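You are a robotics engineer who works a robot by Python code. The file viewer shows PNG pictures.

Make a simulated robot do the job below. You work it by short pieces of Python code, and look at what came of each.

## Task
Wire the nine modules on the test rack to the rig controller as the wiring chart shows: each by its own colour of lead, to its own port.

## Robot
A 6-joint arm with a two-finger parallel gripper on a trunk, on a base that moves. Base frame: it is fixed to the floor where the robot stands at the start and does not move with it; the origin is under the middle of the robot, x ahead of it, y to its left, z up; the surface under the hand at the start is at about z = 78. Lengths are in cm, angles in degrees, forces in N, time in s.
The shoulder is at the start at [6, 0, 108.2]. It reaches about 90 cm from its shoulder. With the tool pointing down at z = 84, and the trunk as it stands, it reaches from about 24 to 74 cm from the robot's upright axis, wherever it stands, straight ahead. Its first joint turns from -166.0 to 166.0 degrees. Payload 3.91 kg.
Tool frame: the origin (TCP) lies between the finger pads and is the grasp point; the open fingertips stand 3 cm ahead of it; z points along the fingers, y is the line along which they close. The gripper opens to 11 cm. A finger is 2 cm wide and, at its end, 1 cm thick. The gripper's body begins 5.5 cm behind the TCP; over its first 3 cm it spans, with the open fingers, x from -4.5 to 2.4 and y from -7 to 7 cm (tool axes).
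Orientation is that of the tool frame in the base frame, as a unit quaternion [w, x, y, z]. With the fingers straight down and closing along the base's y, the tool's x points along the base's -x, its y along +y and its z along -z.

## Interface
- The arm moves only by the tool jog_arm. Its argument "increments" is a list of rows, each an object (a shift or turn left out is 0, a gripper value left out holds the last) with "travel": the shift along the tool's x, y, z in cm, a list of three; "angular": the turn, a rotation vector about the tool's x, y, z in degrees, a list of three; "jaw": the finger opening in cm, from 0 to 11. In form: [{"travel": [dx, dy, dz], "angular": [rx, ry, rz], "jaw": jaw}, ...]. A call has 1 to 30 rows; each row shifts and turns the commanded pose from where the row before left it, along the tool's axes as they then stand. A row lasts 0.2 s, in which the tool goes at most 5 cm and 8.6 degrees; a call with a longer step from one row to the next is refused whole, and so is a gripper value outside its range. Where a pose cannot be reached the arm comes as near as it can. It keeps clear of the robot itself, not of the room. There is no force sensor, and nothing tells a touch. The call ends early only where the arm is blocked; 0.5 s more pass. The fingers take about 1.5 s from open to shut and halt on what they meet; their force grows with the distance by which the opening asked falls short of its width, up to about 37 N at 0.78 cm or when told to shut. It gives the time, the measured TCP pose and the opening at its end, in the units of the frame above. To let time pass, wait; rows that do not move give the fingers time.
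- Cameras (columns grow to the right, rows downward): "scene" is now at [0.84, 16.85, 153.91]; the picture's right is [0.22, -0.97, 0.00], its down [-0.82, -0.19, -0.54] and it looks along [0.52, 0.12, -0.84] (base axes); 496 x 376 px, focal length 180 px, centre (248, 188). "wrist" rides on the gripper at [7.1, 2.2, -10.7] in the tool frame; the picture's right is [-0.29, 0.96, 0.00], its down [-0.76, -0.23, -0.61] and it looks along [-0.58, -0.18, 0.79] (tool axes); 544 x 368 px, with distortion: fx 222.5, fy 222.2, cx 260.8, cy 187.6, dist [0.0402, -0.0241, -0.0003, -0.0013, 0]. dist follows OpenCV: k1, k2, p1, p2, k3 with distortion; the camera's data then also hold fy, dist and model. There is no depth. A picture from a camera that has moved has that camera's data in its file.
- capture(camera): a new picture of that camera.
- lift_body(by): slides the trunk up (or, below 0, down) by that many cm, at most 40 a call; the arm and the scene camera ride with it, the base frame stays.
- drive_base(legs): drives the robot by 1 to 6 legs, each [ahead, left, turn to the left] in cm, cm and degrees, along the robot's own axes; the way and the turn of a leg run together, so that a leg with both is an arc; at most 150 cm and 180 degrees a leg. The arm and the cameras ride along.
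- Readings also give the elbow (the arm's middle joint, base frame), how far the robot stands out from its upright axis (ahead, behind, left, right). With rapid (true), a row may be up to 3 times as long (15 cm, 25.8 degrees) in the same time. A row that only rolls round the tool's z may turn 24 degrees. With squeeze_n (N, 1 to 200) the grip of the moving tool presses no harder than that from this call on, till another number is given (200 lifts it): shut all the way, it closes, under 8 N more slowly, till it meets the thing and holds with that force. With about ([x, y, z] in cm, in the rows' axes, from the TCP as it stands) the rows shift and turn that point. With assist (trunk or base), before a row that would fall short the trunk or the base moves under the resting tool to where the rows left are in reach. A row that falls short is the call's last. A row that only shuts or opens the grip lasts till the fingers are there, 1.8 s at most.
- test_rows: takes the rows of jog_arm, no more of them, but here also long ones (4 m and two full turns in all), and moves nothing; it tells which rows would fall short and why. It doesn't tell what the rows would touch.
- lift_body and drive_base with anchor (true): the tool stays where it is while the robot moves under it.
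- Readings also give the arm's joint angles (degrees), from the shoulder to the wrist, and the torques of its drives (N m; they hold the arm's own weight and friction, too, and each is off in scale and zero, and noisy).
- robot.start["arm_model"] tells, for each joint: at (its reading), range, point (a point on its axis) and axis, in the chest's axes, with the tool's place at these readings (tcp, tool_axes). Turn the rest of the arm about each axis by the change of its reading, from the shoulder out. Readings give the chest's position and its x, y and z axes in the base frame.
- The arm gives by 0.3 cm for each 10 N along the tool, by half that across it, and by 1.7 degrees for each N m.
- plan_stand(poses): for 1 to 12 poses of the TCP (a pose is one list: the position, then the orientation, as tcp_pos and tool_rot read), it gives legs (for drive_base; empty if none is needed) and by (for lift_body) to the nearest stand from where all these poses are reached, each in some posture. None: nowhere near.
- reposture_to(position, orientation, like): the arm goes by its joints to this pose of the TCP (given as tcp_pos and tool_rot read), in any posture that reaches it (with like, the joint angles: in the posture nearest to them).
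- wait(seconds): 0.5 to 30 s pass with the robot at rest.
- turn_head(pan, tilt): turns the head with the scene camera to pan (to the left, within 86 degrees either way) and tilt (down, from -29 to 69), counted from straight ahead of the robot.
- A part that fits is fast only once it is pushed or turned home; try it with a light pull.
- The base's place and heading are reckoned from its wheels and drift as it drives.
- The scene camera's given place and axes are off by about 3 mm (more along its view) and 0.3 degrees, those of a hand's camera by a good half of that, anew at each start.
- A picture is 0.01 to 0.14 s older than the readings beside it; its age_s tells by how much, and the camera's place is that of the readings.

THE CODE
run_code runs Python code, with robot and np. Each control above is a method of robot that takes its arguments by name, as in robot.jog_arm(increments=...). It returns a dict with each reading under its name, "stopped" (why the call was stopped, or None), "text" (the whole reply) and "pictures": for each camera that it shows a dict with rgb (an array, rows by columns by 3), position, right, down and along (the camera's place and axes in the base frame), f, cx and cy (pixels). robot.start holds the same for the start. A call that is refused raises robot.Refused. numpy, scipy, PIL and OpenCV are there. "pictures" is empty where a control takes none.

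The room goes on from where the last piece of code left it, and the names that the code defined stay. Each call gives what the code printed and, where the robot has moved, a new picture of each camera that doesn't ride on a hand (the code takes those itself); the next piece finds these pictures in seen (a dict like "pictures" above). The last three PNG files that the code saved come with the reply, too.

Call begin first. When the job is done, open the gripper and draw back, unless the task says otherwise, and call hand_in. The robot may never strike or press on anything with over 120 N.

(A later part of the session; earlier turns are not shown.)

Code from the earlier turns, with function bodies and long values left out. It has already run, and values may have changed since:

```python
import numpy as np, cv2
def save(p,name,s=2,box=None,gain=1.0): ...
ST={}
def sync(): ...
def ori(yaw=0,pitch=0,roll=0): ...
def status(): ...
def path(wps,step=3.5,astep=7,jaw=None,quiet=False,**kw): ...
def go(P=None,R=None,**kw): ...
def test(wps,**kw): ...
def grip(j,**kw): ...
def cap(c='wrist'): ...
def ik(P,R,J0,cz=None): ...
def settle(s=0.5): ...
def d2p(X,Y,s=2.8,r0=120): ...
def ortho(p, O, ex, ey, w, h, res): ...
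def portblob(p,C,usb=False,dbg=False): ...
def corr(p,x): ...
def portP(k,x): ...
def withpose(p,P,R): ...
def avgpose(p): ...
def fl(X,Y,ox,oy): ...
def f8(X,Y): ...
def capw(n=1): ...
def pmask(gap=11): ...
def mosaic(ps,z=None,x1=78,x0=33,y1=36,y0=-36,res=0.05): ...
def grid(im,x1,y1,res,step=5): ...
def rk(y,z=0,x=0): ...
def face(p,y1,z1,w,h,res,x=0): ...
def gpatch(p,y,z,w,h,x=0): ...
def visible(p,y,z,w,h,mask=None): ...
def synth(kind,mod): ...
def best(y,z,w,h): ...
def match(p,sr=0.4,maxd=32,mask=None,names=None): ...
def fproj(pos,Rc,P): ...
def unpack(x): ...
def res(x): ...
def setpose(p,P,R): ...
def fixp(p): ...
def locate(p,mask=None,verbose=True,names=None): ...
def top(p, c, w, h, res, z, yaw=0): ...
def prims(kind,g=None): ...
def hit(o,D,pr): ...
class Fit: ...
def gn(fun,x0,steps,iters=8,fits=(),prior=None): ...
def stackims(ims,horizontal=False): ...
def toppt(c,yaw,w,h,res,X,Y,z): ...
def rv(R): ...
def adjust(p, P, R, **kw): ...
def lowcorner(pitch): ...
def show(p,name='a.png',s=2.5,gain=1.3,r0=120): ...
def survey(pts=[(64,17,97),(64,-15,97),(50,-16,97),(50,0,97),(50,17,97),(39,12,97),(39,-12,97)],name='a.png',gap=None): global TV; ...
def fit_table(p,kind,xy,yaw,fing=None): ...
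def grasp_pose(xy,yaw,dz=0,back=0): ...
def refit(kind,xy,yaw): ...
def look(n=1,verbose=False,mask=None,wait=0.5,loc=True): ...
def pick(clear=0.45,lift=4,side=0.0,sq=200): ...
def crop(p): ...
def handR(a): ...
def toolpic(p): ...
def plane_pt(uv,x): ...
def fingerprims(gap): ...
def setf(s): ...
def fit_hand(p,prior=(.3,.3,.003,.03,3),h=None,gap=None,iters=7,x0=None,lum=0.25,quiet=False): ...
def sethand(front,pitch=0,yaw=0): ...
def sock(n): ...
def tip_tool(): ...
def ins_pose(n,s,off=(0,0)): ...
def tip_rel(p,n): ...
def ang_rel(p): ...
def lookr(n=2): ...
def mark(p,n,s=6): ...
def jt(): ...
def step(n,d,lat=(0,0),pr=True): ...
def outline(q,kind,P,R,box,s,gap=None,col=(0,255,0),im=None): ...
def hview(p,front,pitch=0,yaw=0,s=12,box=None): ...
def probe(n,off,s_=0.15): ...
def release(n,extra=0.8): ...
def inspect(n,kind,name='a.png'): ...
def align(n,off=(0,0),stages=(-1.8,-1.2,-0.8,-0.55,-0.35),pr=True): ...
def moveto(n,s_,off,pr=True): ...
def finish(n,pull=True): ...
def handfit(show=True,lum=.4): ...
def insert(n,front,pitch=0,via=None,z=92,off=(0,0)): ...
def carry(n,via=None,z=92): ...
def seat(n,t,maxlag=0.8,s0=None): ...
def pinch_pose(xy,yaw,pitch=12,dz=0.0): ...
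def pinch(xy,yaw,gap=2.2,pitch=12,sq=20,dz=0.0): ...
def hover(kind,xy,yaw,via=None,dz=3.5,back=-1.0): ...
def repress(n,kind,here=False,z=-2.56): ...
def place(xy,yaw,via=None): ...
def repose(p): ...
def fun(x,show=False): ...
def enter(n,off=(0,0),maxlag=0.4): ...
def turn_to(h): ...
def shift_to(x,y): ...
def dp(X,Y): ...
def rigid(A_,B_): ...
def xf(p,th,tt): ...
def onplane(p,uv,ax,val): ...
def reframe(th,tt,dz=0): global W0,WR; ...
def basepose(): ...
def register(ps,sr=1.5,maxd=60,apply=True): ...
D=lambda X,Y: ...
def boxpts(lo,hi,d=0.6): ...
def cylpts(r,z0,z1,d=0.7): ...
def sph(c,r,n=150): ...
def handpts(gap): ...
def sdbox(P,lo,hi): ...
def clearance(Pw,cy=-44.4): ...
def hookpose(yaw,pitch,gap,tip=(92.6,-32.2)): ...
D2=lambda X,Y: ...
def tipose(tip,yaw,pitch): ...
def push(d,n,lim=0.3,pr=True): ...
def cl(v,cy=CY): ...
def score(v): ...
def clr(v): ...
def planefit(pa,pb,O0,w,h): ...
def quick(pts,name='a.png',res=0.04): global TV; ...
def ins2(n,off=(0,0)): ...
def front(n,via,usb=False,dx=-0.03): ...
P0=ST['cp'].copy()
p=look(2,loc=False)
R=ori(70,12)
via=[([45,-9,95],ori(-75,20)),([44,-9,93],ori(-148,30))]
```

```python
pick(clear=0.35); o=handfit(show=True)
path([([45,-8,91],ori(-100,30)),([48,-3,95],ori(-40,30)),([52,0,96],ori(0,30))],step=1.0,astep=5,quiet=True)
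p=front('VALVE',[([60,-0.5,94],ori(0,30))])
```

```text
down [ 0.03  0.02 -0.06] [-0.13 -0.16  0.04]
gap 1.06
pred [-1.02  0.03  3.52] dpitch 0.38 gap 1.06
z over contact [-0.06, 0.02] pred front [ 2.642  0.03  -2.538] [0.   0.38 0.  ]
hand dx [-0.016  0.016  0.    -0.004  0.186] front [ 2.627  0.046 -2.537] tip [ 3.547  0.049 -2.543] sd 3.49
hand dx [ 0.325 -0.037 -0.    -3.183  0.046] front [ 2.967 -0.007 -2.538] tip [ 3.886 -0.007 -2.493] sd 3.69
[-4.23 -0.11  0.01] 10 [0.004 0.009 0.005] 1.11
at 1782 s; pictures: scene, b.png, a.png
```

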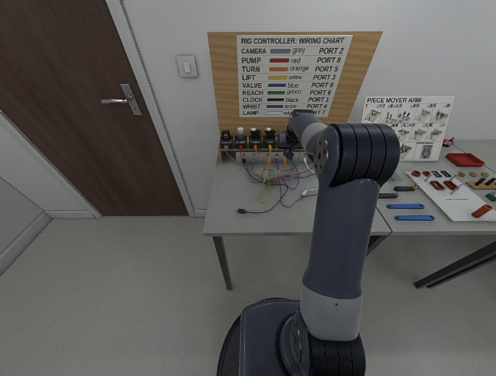

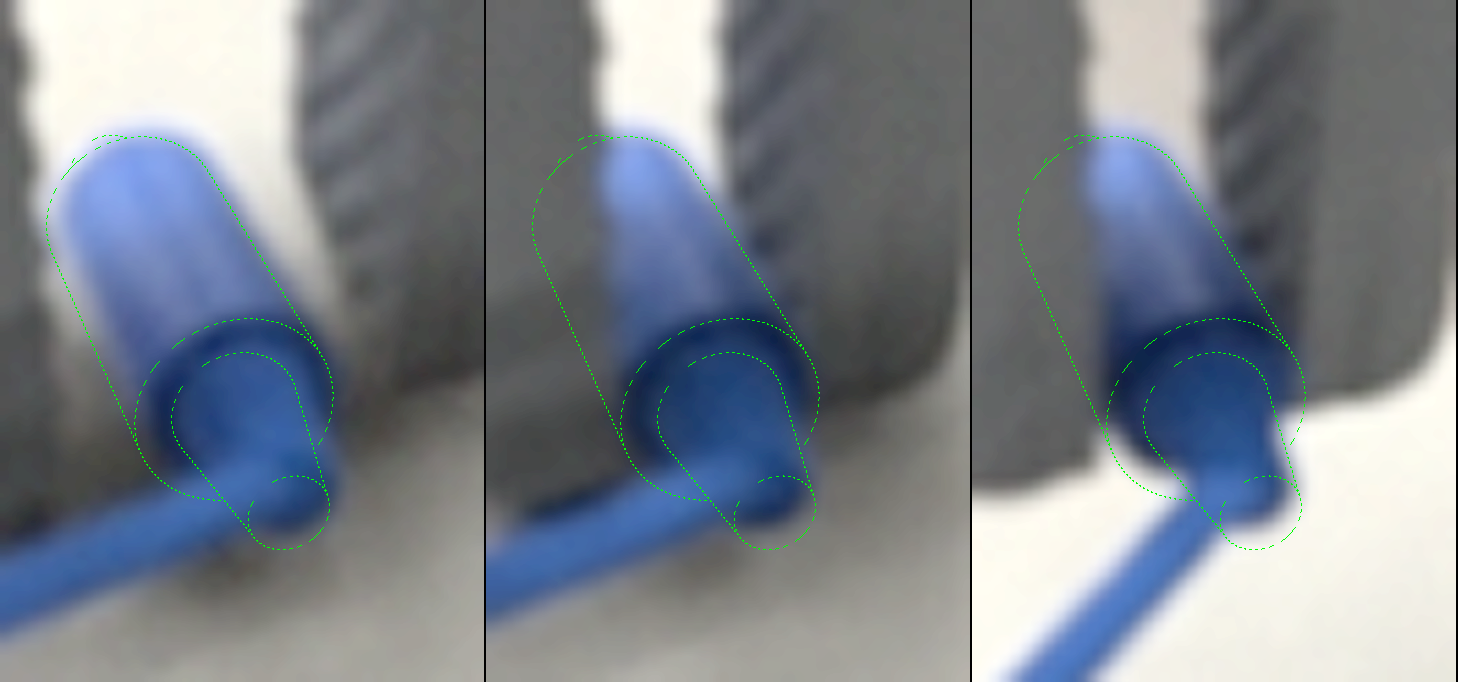

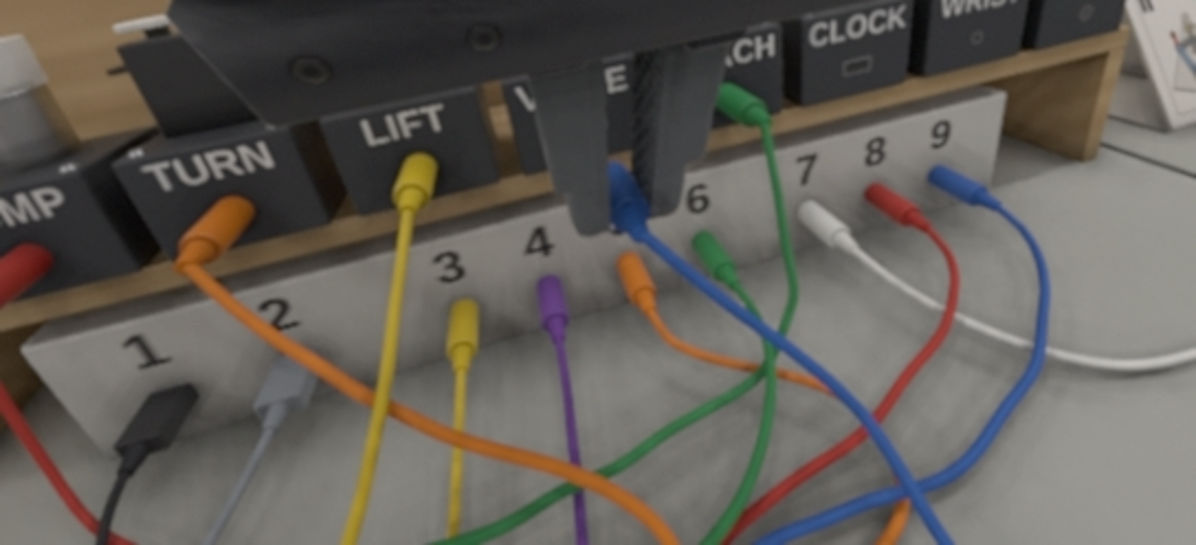

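```python
ST['fp'][0][0]+=0.22; sethand(*ST['fp'])
ok,t=ins2('VALVE')
```

```text
tip [-0.359 -0.063  0.035] ang [-0.18  0.17 -0.18] nf 23 [0.003 0.003 0.003] scatter [0.004 0.027 0.028]
0.05 tip [0.063 0.002 0.021] lag [-0.01 -0.   -0.02] ang [-0.18  0.32 -0.17] dJ [ 0.04 -0.44] nf 23 gap 1.11
0.21 tip [0.198 0.003 0.017] lag [ 0.01 -0.   -0.02] ang [-0.21  0.3  -0.24] dJ [ 0.18 -0.55] nf 23 gap 1.11
0.37 tip [0.291 0.002 0.016] lag [ 0.08 -0.   -0.02] ang [-0.22  0.36 -0.25] dJ [ 0.21 -0.74] nf 23 gap 1.11
0.53 tip [ 0.382 -0.002  0.018] lag [ 0.15  0.   -0.02] ang [-0.15  0.32 -0.02] dJ [-0.01 -1.04] nf 23 gap 1.11
entered True
0.73 tip [ 0.507 -0.001  0.016] lag [ 0.23 -0.    0.  ] ang [-0.21  0.51 -0.15] dJ [ 0.19 -1.73] nf 23 gap 1.11
0.93 tip [ 0.583 -0.002  0.016] lag [0.35 0.   0.  ] ang [-0.23  0.64 -0.18] dJ [ 0.33 -2.17] nf 23 gap 1.11
1.13 tip [ 0.924 -0.003  0.013] lag [0.21 0.   0.  ] ang [-0.23  0.49 -0.16] dJ [ 0.31 -1.82] nf 23 gap 1.11
1.33 tip [ 0.982 -0.003  0.011] lag [0.35 0.   0.  ] ang [-0.22  0.6  -0.17] dJ [ 0.25 -2.18] nf 23 gap 1.11
1.53 tip [ 0.983 -0.003  0.008] lag [0.55 0.   0.  ] ang [-0.22  0.82 -0.17] dJ [ 0.24 -3.37] nf 23 gap 1.11
depth 0.98 of 0.92
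at 1797 s; pictures: scene, b.png, a.png
```

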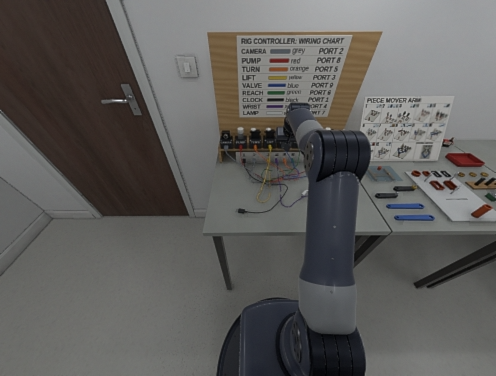

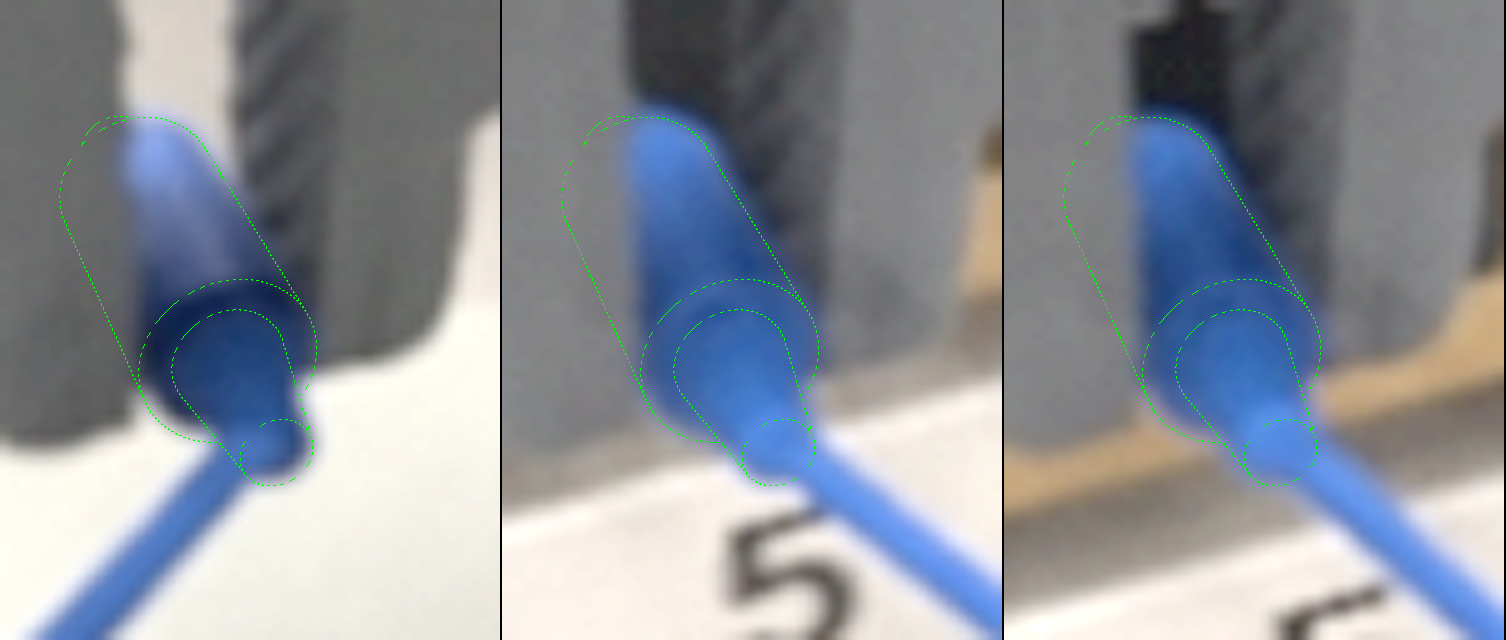

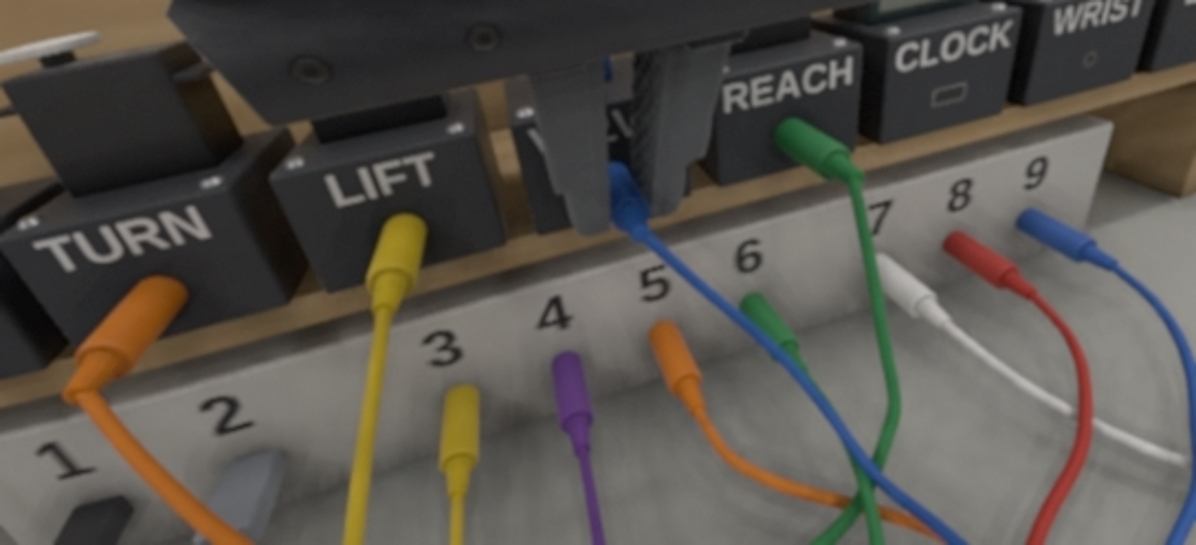

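```python
finish('VALVE'); inspect('VALVE','dc','b.png')
quick([(59,-4,98),(60,-22,98),(52,-20,97),(50,-4,97),(46,14,97)])
```

```text
0.86 tip [ 0.984 -0.003  0.015] lag [-0.12  0.   -0.01] ang [-0.23  0.04 -0.18] dJ [0.28 0.12] nf 23 gap 1.11
1.33 tip [ 0.985 -0.003  0.01 ] lag [0.35 0.   0.  ] ang [-0.15  0.73 -0.06] dJ [ 0.05 -2.51] nf 23 gap 1.11
1.0 tip [ 0.985 -0.004  0.014] lag [ 0.02  0.   -0.  ] ang [-0.14  0.28 -0.04] dJ [-0.11 -0.93] nf 23 gap 1.11
at 1816 s; pictures: scene, b.png, a.png
```

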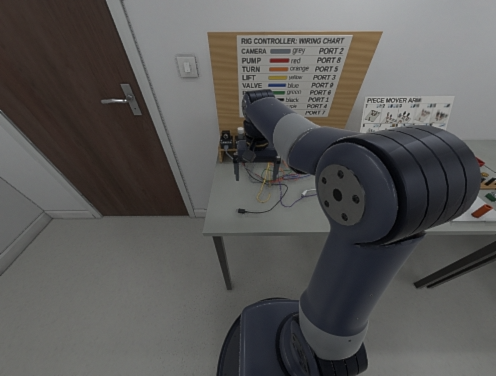

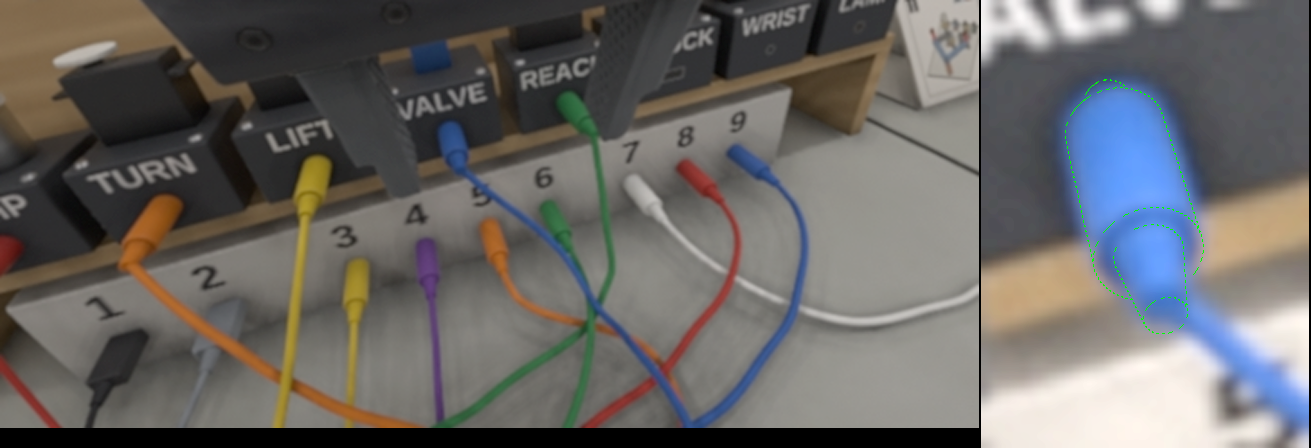

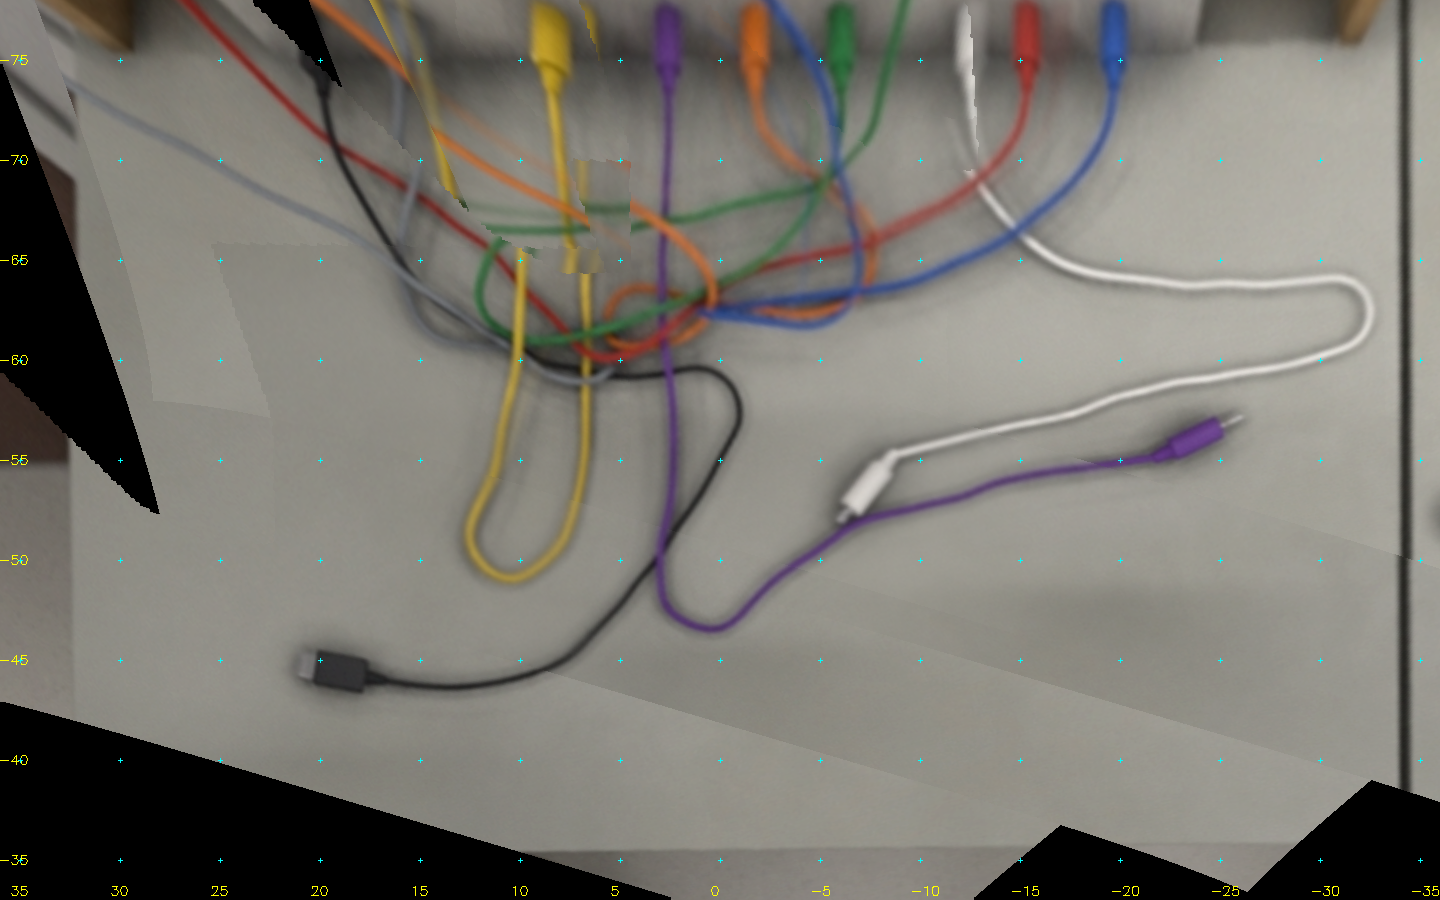

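```python
go([50,-8,95],ori(-40,12),jaw=3,quiet=True)
pinch((53.1,-12.0),-76,gap=1.7)
P0=ST['cp'].copy()
path([(P0+[0,0,1.5],None),(P0+[-9,0,1.5],ori(-80,12)),(P0+[-9,0,0.3],None)],step=0.8,quiet=True)
print(ST['gap']); grip(2.0); settle(); go(ST['cp']+[0,0,7],step=1.2,quiet=True)
quick([(52,-16,97),(46,-6,97)])
```

```text
down [-0.11 -0.09  0.08]
gap 0.25
0.25
at 1838 s; pictures: scene, b.png, a.png
```

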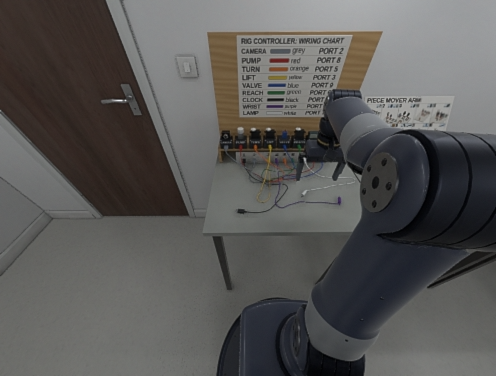

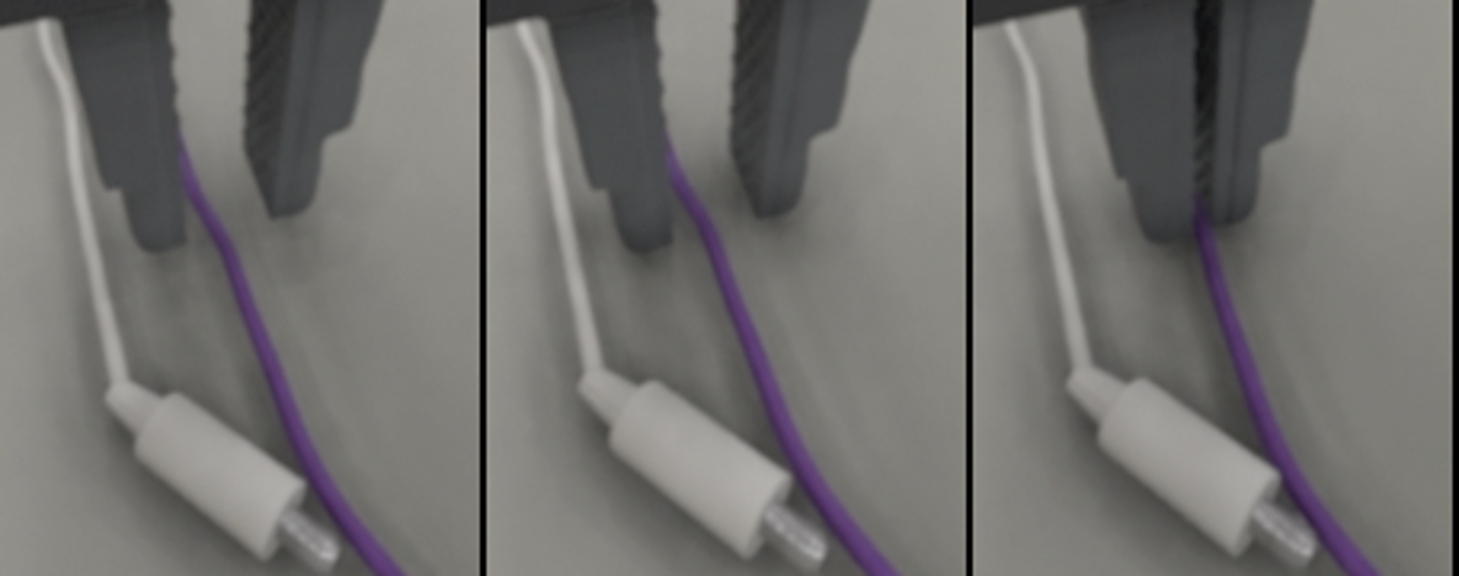

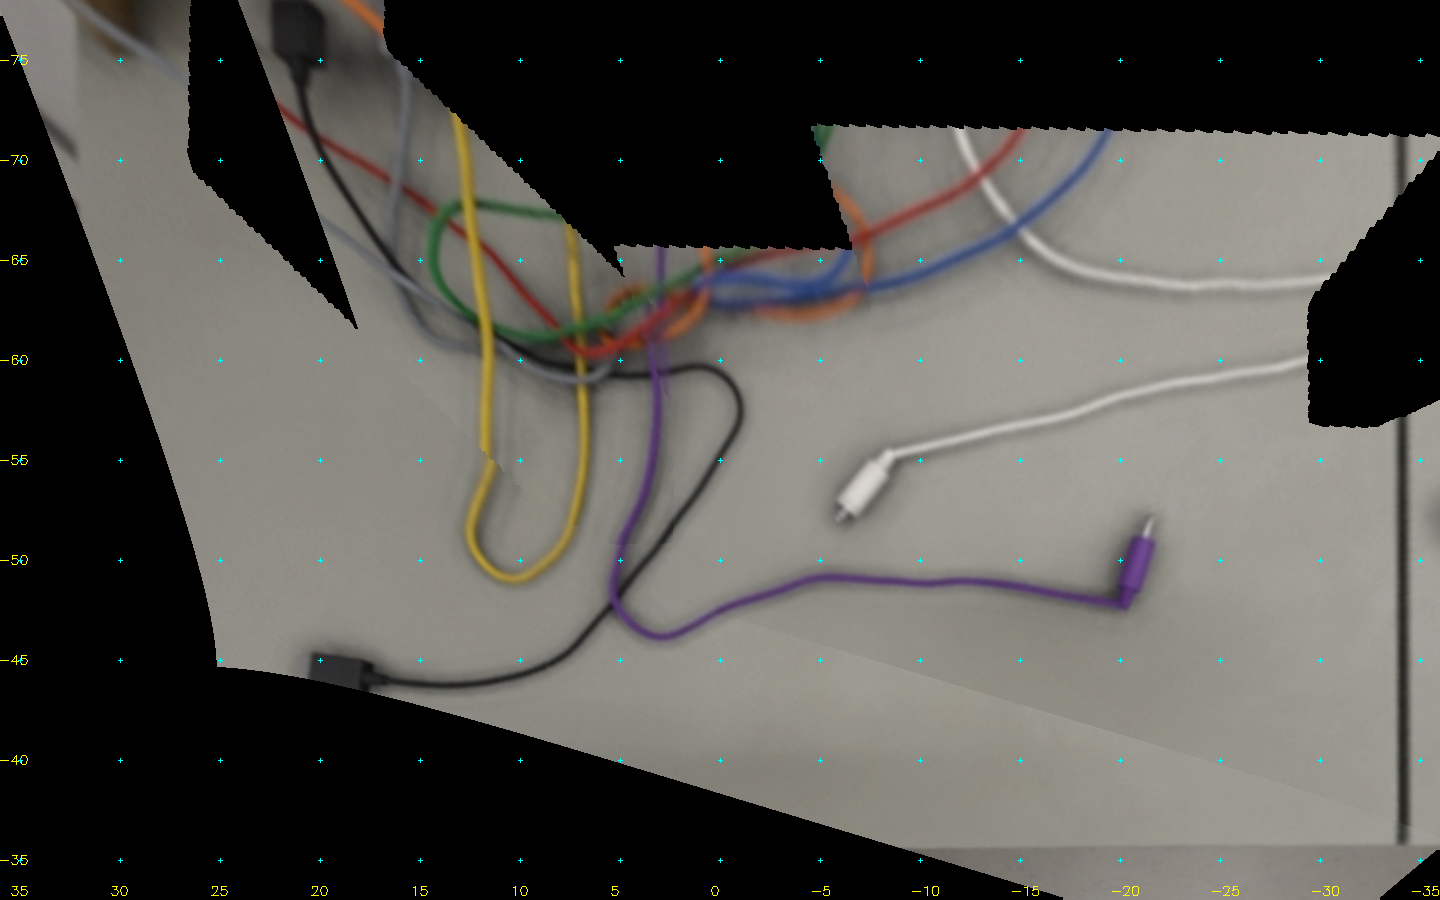

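```python
via=[([50,-8,97],ori(70,15)),([53,-7.5,94],ori(138,30))]
print(test(via+[grasp_pose((52.6,-6.4),140)])['text'])
x=hover('dc',(52.6,-6.4),140,via=via)
```

```text
would fall short: row 6 (row 6: joint 5 at its end (1 is at the shoulder); short by 0.3 cm and 4.0 degrees; another posture of the arm reaches the last pose; with assist the robot looks for a place from which the rows are in reach)
would fall short: row 6 (row 6: joint 5 at its end (1 is at the shoulder); short by 0.3 cm and 4.0 degrees; another posture of the arm reaches the last pose; with assist the robot looks for a place from which the rows are in reach)
few features 0
plug [ 52.51  -6.42 140.27] sd 8.9 J [15.4, 44.5, 0.0, 52.3, 14.3, 108.8, -148.7]
at 1846 s; pictures: scene, a.png
```

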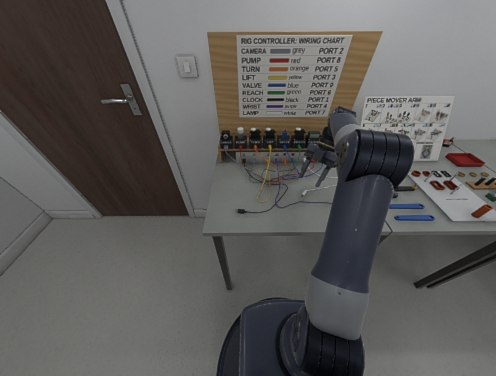

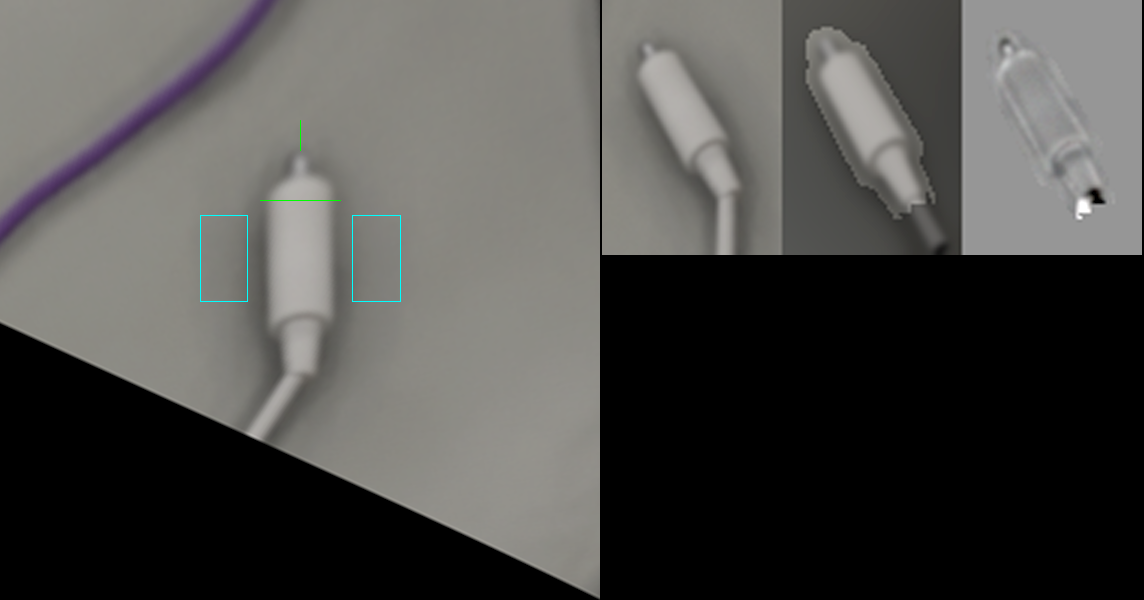

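```python
status(); print(ST['cp'], ST['hov'][0]['tcp']); print(robot.start['arm_model'] if 0 else [ (j['range']) for j in robot.start['arm_model']['joints']] if 'joints' in robot.start['arm_model'] else robot.start['arm_model'].keys())
print(ST['r']['text'][:600])
```

```text
t 1846.0 p [52.37 -7.58 89.81] err [-1.51 -0.1   5.22] [-1.  -0.1 -5.4] gap 5.98 J [15.4, 44.5, 0.0, 52.3, 14.3, 108.8, -148.7] stop None
[53.88695466 -7.47988318 84.59      ] [52.32489688 -7.56548522 89.89880334]
dict_keys(['at', 'range', 'point', 'axis', 'slides', 'tcp', 'tool_axes'])
t: 1846.0
tcp_pos: [40.93, 0.39, 89.86]
tool_rot: [-0.099, 0.881, -0.4, -0.232]
finger_gap: 5.98
joint angles: [15.4, 44.5, 0.0, 52.3, 14.3, 108.8, -148.7]
joint torques: [1.89, -18.41, 0.39, -5.67, 0.2, 0.36, 0.16]
elbow: [16.19, 3.89, 114.8]
trunk travel left (down, up): [-30.5, 28.5]
robot x, y, heading: [-11.55, 11.64, -3.8]
stands out: [66.4, 29.6, 29.6, 29.6]
chest position: [-11.67, 11.77, 86.72]
chest axes: [[0.998, -0.0632, -0.001], [0.0632, 0.998, -0.0001], [0.001, 0.0001, 1.0]]
head pan, tilt: [0.0, 45.0]
at 1846 s; pictures: none, as the robot has not moved
```

```python
sync(); print(robot.start['arm_model']['range'])
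J0=ST['r']['joint angles']
for cz in (None,92,96,100):
    print(cz,[ik(*grasp_pose((52.5,-6.4),140.3,dz),J0,cz)[0][5] for dz in (0,2.5,4,8)])
_path0=path
def path(wps,**kw):
    _path0(wps,**kw)
    e=np.linalg.norm(ST['p']-ST['cp']); a=np.linalg.norm(rv(ST['R']@ST['cR'].T))
    if e>1.3 or a>3.5:
        status(); sync(); raise RuntimeError('fell short by %.1f cm %.1f deg'%(e,a))
```

```text
[[-164.0, 164.0], [-84.0, 118.0], [0.0, 0.0], [2.0, 152.0], [-164.0, 164.0], [-115.0, 115.0], [-172.0, 172.0]]
None [np.float64(102.2), np.float64(105.4), np.float64(107.4), np.float64(112.9)]
92 [np.float64(96.0), np.float64(98.8), np.float64(100.6), np.float64(105.6)]
96 [np.float64(91.7), np.float64(94.3), np.float64(96.0), np.float64(100.6)]
100 [np.float64(87.8), np.float64(90.2), np.float64(91.7), np.float64(96.0)]
at 1846 s; pictures: none, as the robot has not moved
```

```python
P,R=grasp_pose((52.5,-6.4),140.3,3.5,-1.0)
print(test([(P,R),grasp_pose((52.5,-6.4),140.3)])['text'])
go(P,R,step=1.5); x=refit('dc',(52.5,-6.4),140.3)
```

```text
every row is in reach
every row is in reach
t 1847.3 p [53.88 -7.36 84.57] err [ 0.09  0.12 -0.02] [ 0.2 -0.2 -0.1] gap 5.98 J [14.3, 50.4, 0.0, 51.4, 12.9, 105.3, -154.7] stop None
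few features 0
plug [ 52.56  -6.44 140.61] sd 11.1 J [14.3, 50.4, 0.0, 51.5, 12.9, 105.3, -154.6]
at 1848 s; pictures: scene, a.png
```

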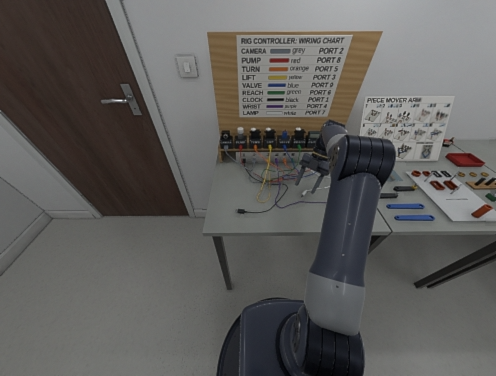

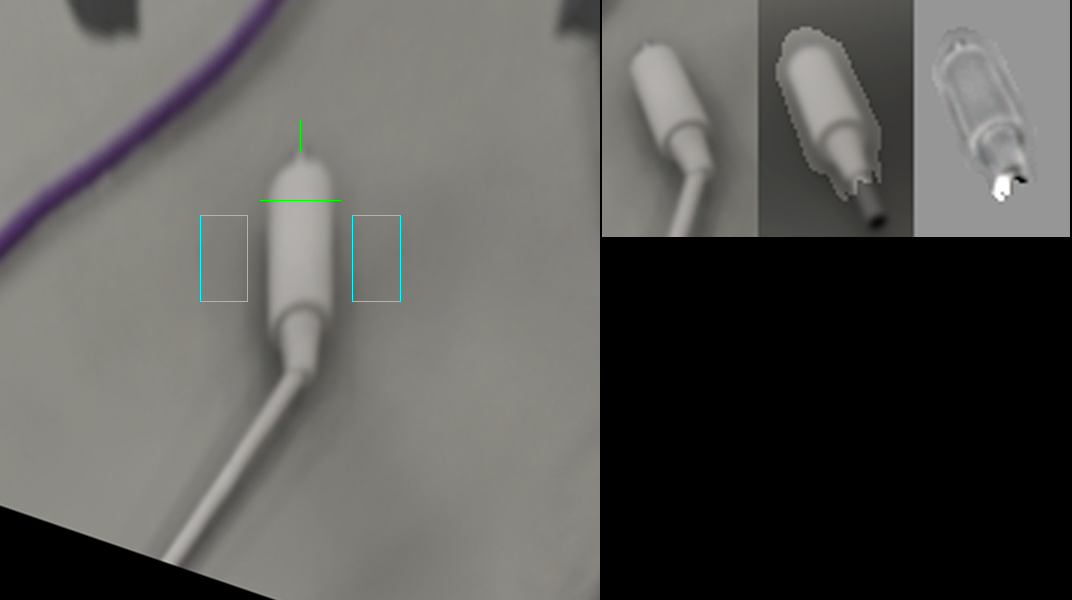

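```python
pick(clear=0.35,lift=3.5); o=handfit(show=True)
wps=[([52,-8,86.5],ori(95,30)),([51,-9,93],ori(40,30)),([51,-9,104],ori(0,30))]
print(test(wps)['text'])
path(wps,step=1.0,astep=5,quiet=True)
s=cap('scene'); p=look(1,loc=False); save(p['rgb'][::-1,::-1],'a.png',2,gain=1.3)
```

```text
down [-0.01 -0.11 -0.09] [ 0.09 -0.08  0.02]
gap 1.07
pred [-1.14  0.03  3.57] dpitch -0.04 gap 1.07
z over contact [-0.09, -0.14] pred front [ 2.77   0.03  -2.518] [ 0.   -0.04  0.  ]
hand dx [-0.129  0.018  0.    -0.002  0.518] front [ 2.641  0.048 -2.518] tip [ 3.561  0.056 -2.517] sd 3.24
hand dx [0. 0. 0. 0. 0.] front [ 2.77   0.03  -2.518] tip [ 3.69   0.03  -2.518] sd 4.68
every row is in reach
every row is in reach
at 1866 s; pictures: scene, b.png, a.png
```

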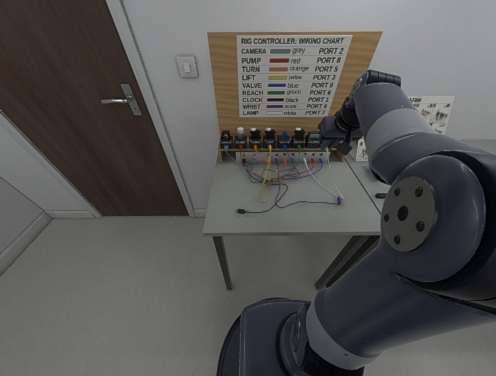

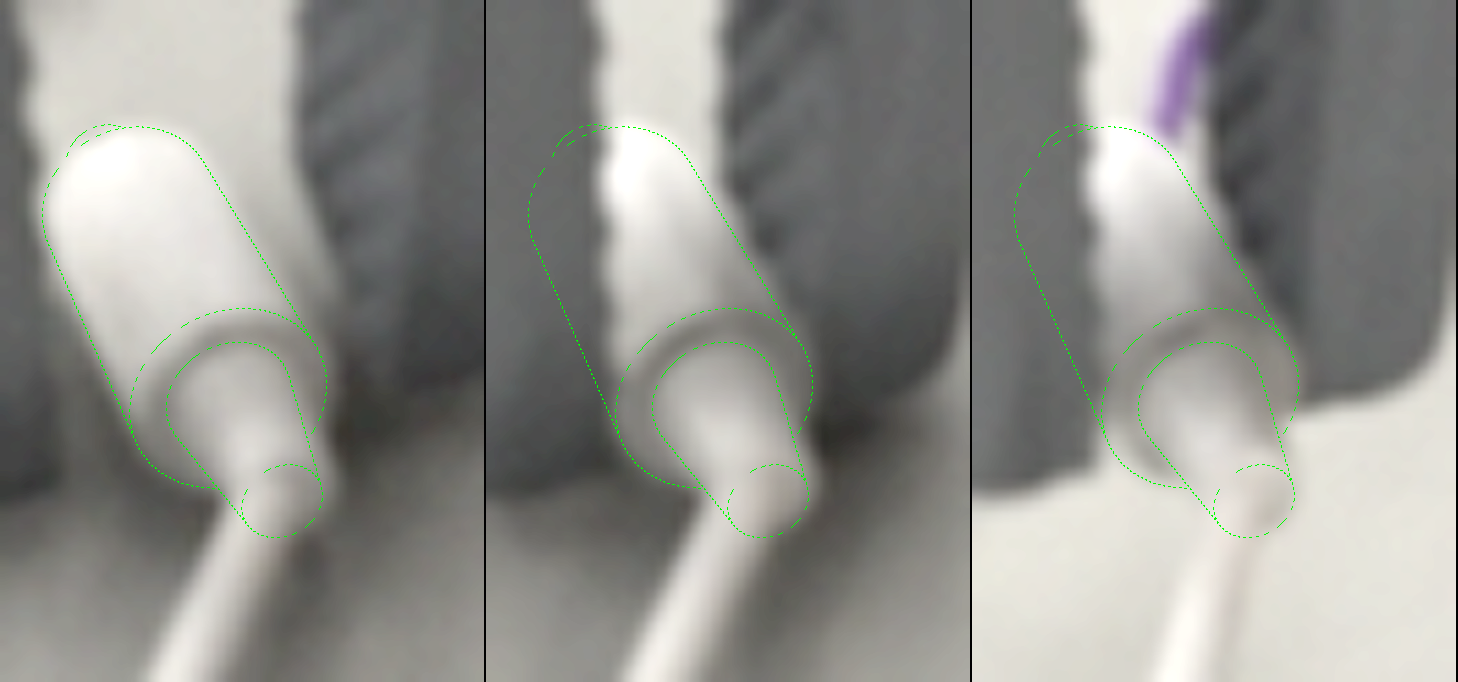

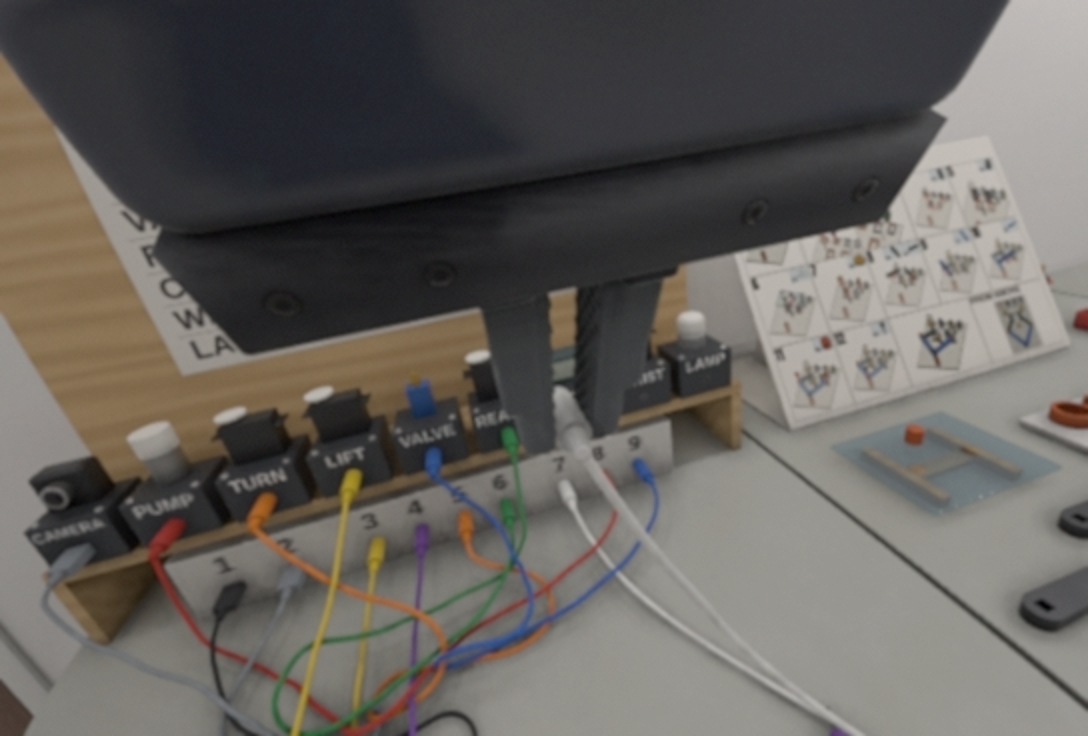

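```python
wps=[([55,-6,116],ori(0,30)),([60,-10,108],None),([62,-18,99],None)]
print(test(wps)['text'])
path(wps,step=1.2,quiet=True)
p=front('LAMP',[([63,-27,94],ori(0,30))],dx=-0.06)
s=cap('scene'); save(s['rgb'][120:240,220:390],'b.png',5,gain=1.3)
```

```text
every row is in reach
every row is in reach
[-3.79 -0.2   0.26] 11 [0.014 0.005 0.008] 1.07
at 1878 s; pictures: scene, a.png, b.png
```

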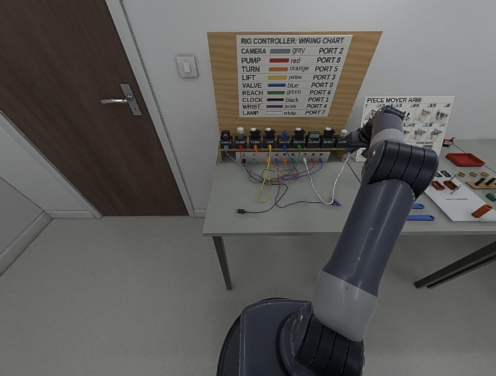

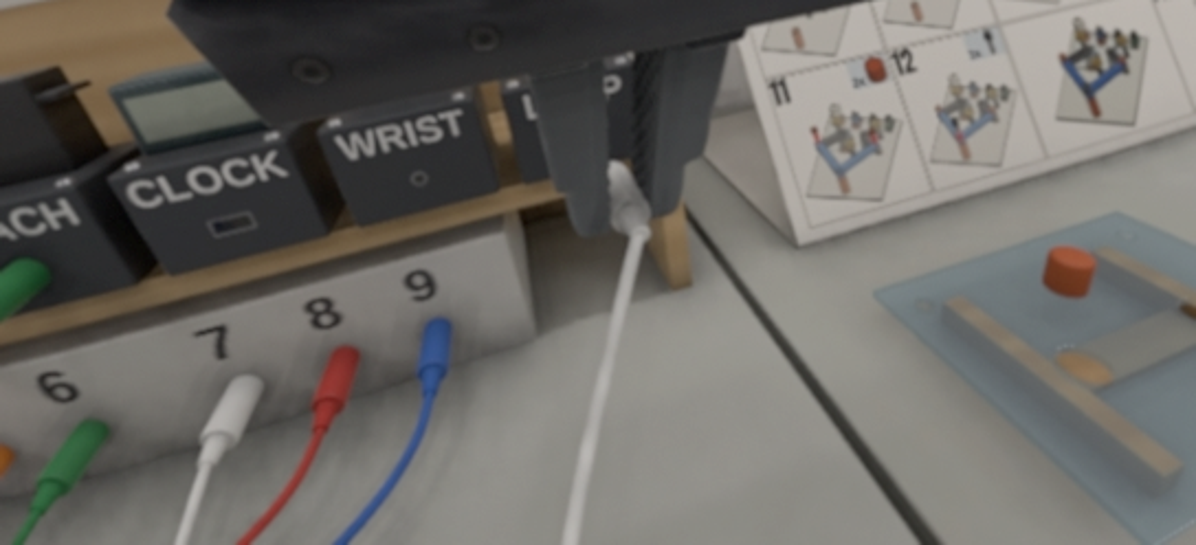

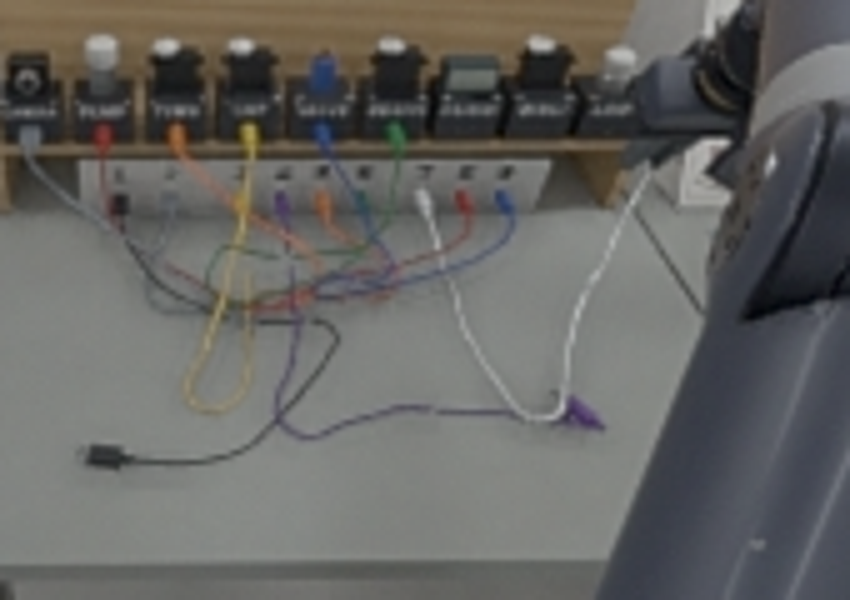

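```python
ok,t=ins2('LAMP')
```

```text
tip [-0.328  0.039  0.004] ang [-0.12 -0.19 -0.17] nf 11 [0.011 0.004 0.006] scatter [0.028 0.028 0.004]
0.05 tip [-0.045  0.011  0.041] lag [ 0.1  -0.01 -0.04] ang [-0.1  -0.12 -0.17] dJ [-0.04 -0.21] nf 11 gap 1.07
0.21 tip [0.089 0.009 0.044] lag [ 0.12 -0.01 -0.04] ang [-0.08 -0.05 -0.15] dJ [ 0.01 -0.58] nf 11 gap 1.07
0.37 tip [0.168 0.009 0.044] lag [ 0.2  -0.01 -0.04] ang [-0.06  0.   -0.19] dJ [ 0.14 -0.79] nf 11 gap 1.07
0.53 tip [0.28  0.01  0.045] lag [ 0.25 -0.01 -0.05] ang [-0.03  0.14 -0.2 ] dJ [ 0.25 -1.2 ] nf 11 gap 1.07
0.69 tip [0.33  0.007 0.048] lag [ 0.36 -0.01 -0.05] ang [ 0.01  0.28 -0.23] dJ [ 0.44 -1.56] nf 11 gap 1.07
entered True
0.68 tip [0.348 0.013 0.047] lag [ 0.33 -0.01  0.  ] ang [-0.06  0.47 -0.34] dJ [ 0.74 -1.64] nf 11 gap 1.07
0.88 tip [0.418 0.007 0.056] lag [ 0.46  0.   -0.01] ang [ 0.01  0.59 -0.22] dJ [ 0.72 -2.21] nf 11 gap 1.07
1.08 tip [0.713 0.006 0.052] lag [ 0.37  0.   -0.  ] ang [-0.02  0.33 -0.22] dJ [ 0.42 -1.69] nf 11 gap 1.07
1.28 tip [0.818 0.003 0.047] lag [0.46 0.   0.  ] ang [ 0.04  0.69 -0.18] dJ [ 0.7  -2.61] nf 11 gap 1.07
1.48 tip [0.832 0.005 0.039] lag [0.65 0.   0.01] ang [ 0.09  0.92 -0.1 ] dJ [ 1.01 -3.52] nf 11 gap 1.07
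depth 0.83 of 0.92
at 1894 s; pictures: scene, b.png, a.png
```

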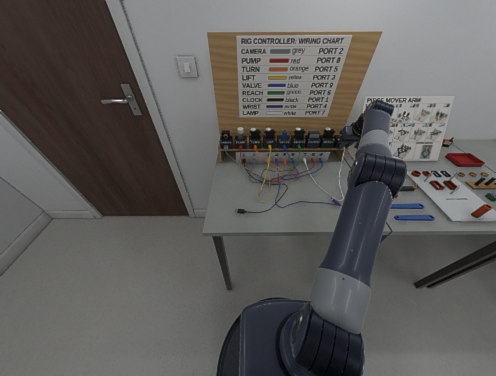

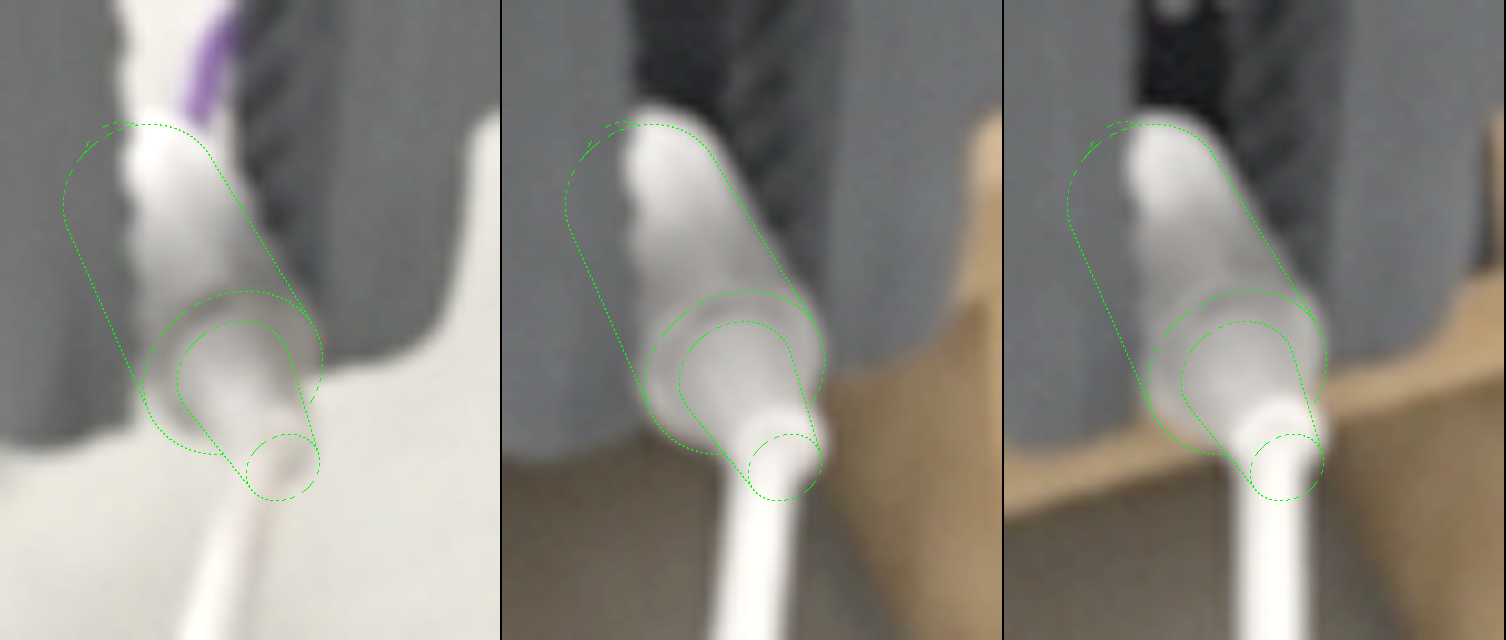

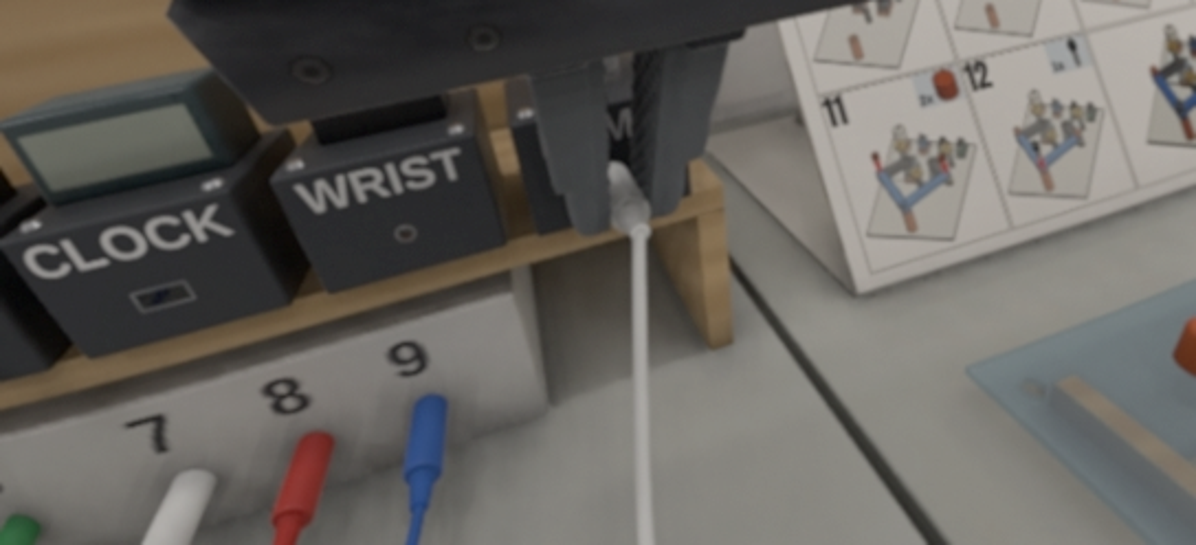

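```python
finish('LAMP'); inspect('LAMP','dc','b.png')
quick([(60,-22,98),(50,-22,97),(50,-4,97),(46,14,97)])
```

```text
0.71 tip [0.832 0.007 0.046] lag [-0.12 -0.   -0.  ] ang [-0.1  -0.15 -0.23] dJ [-0.04  0.22] nf 11 gap 1.07
1.18 tip [0.81  0.002 0.053] lag [ 0.37  0.   -0.01] ang [-0.09  0.32 -0.31] dJ [ 0.6  -1.58] nf 11 gap 1.07
0.85 tip [0.846 0.01  0.046] lag [ 0.01 -0.01 -0.  ] ang [-0.11  0.04 -0.16] dJ [ 0.19 -0.67] nf 11 gap 1.07
at 1910 s; pictures: scene, b.png, a.png
```

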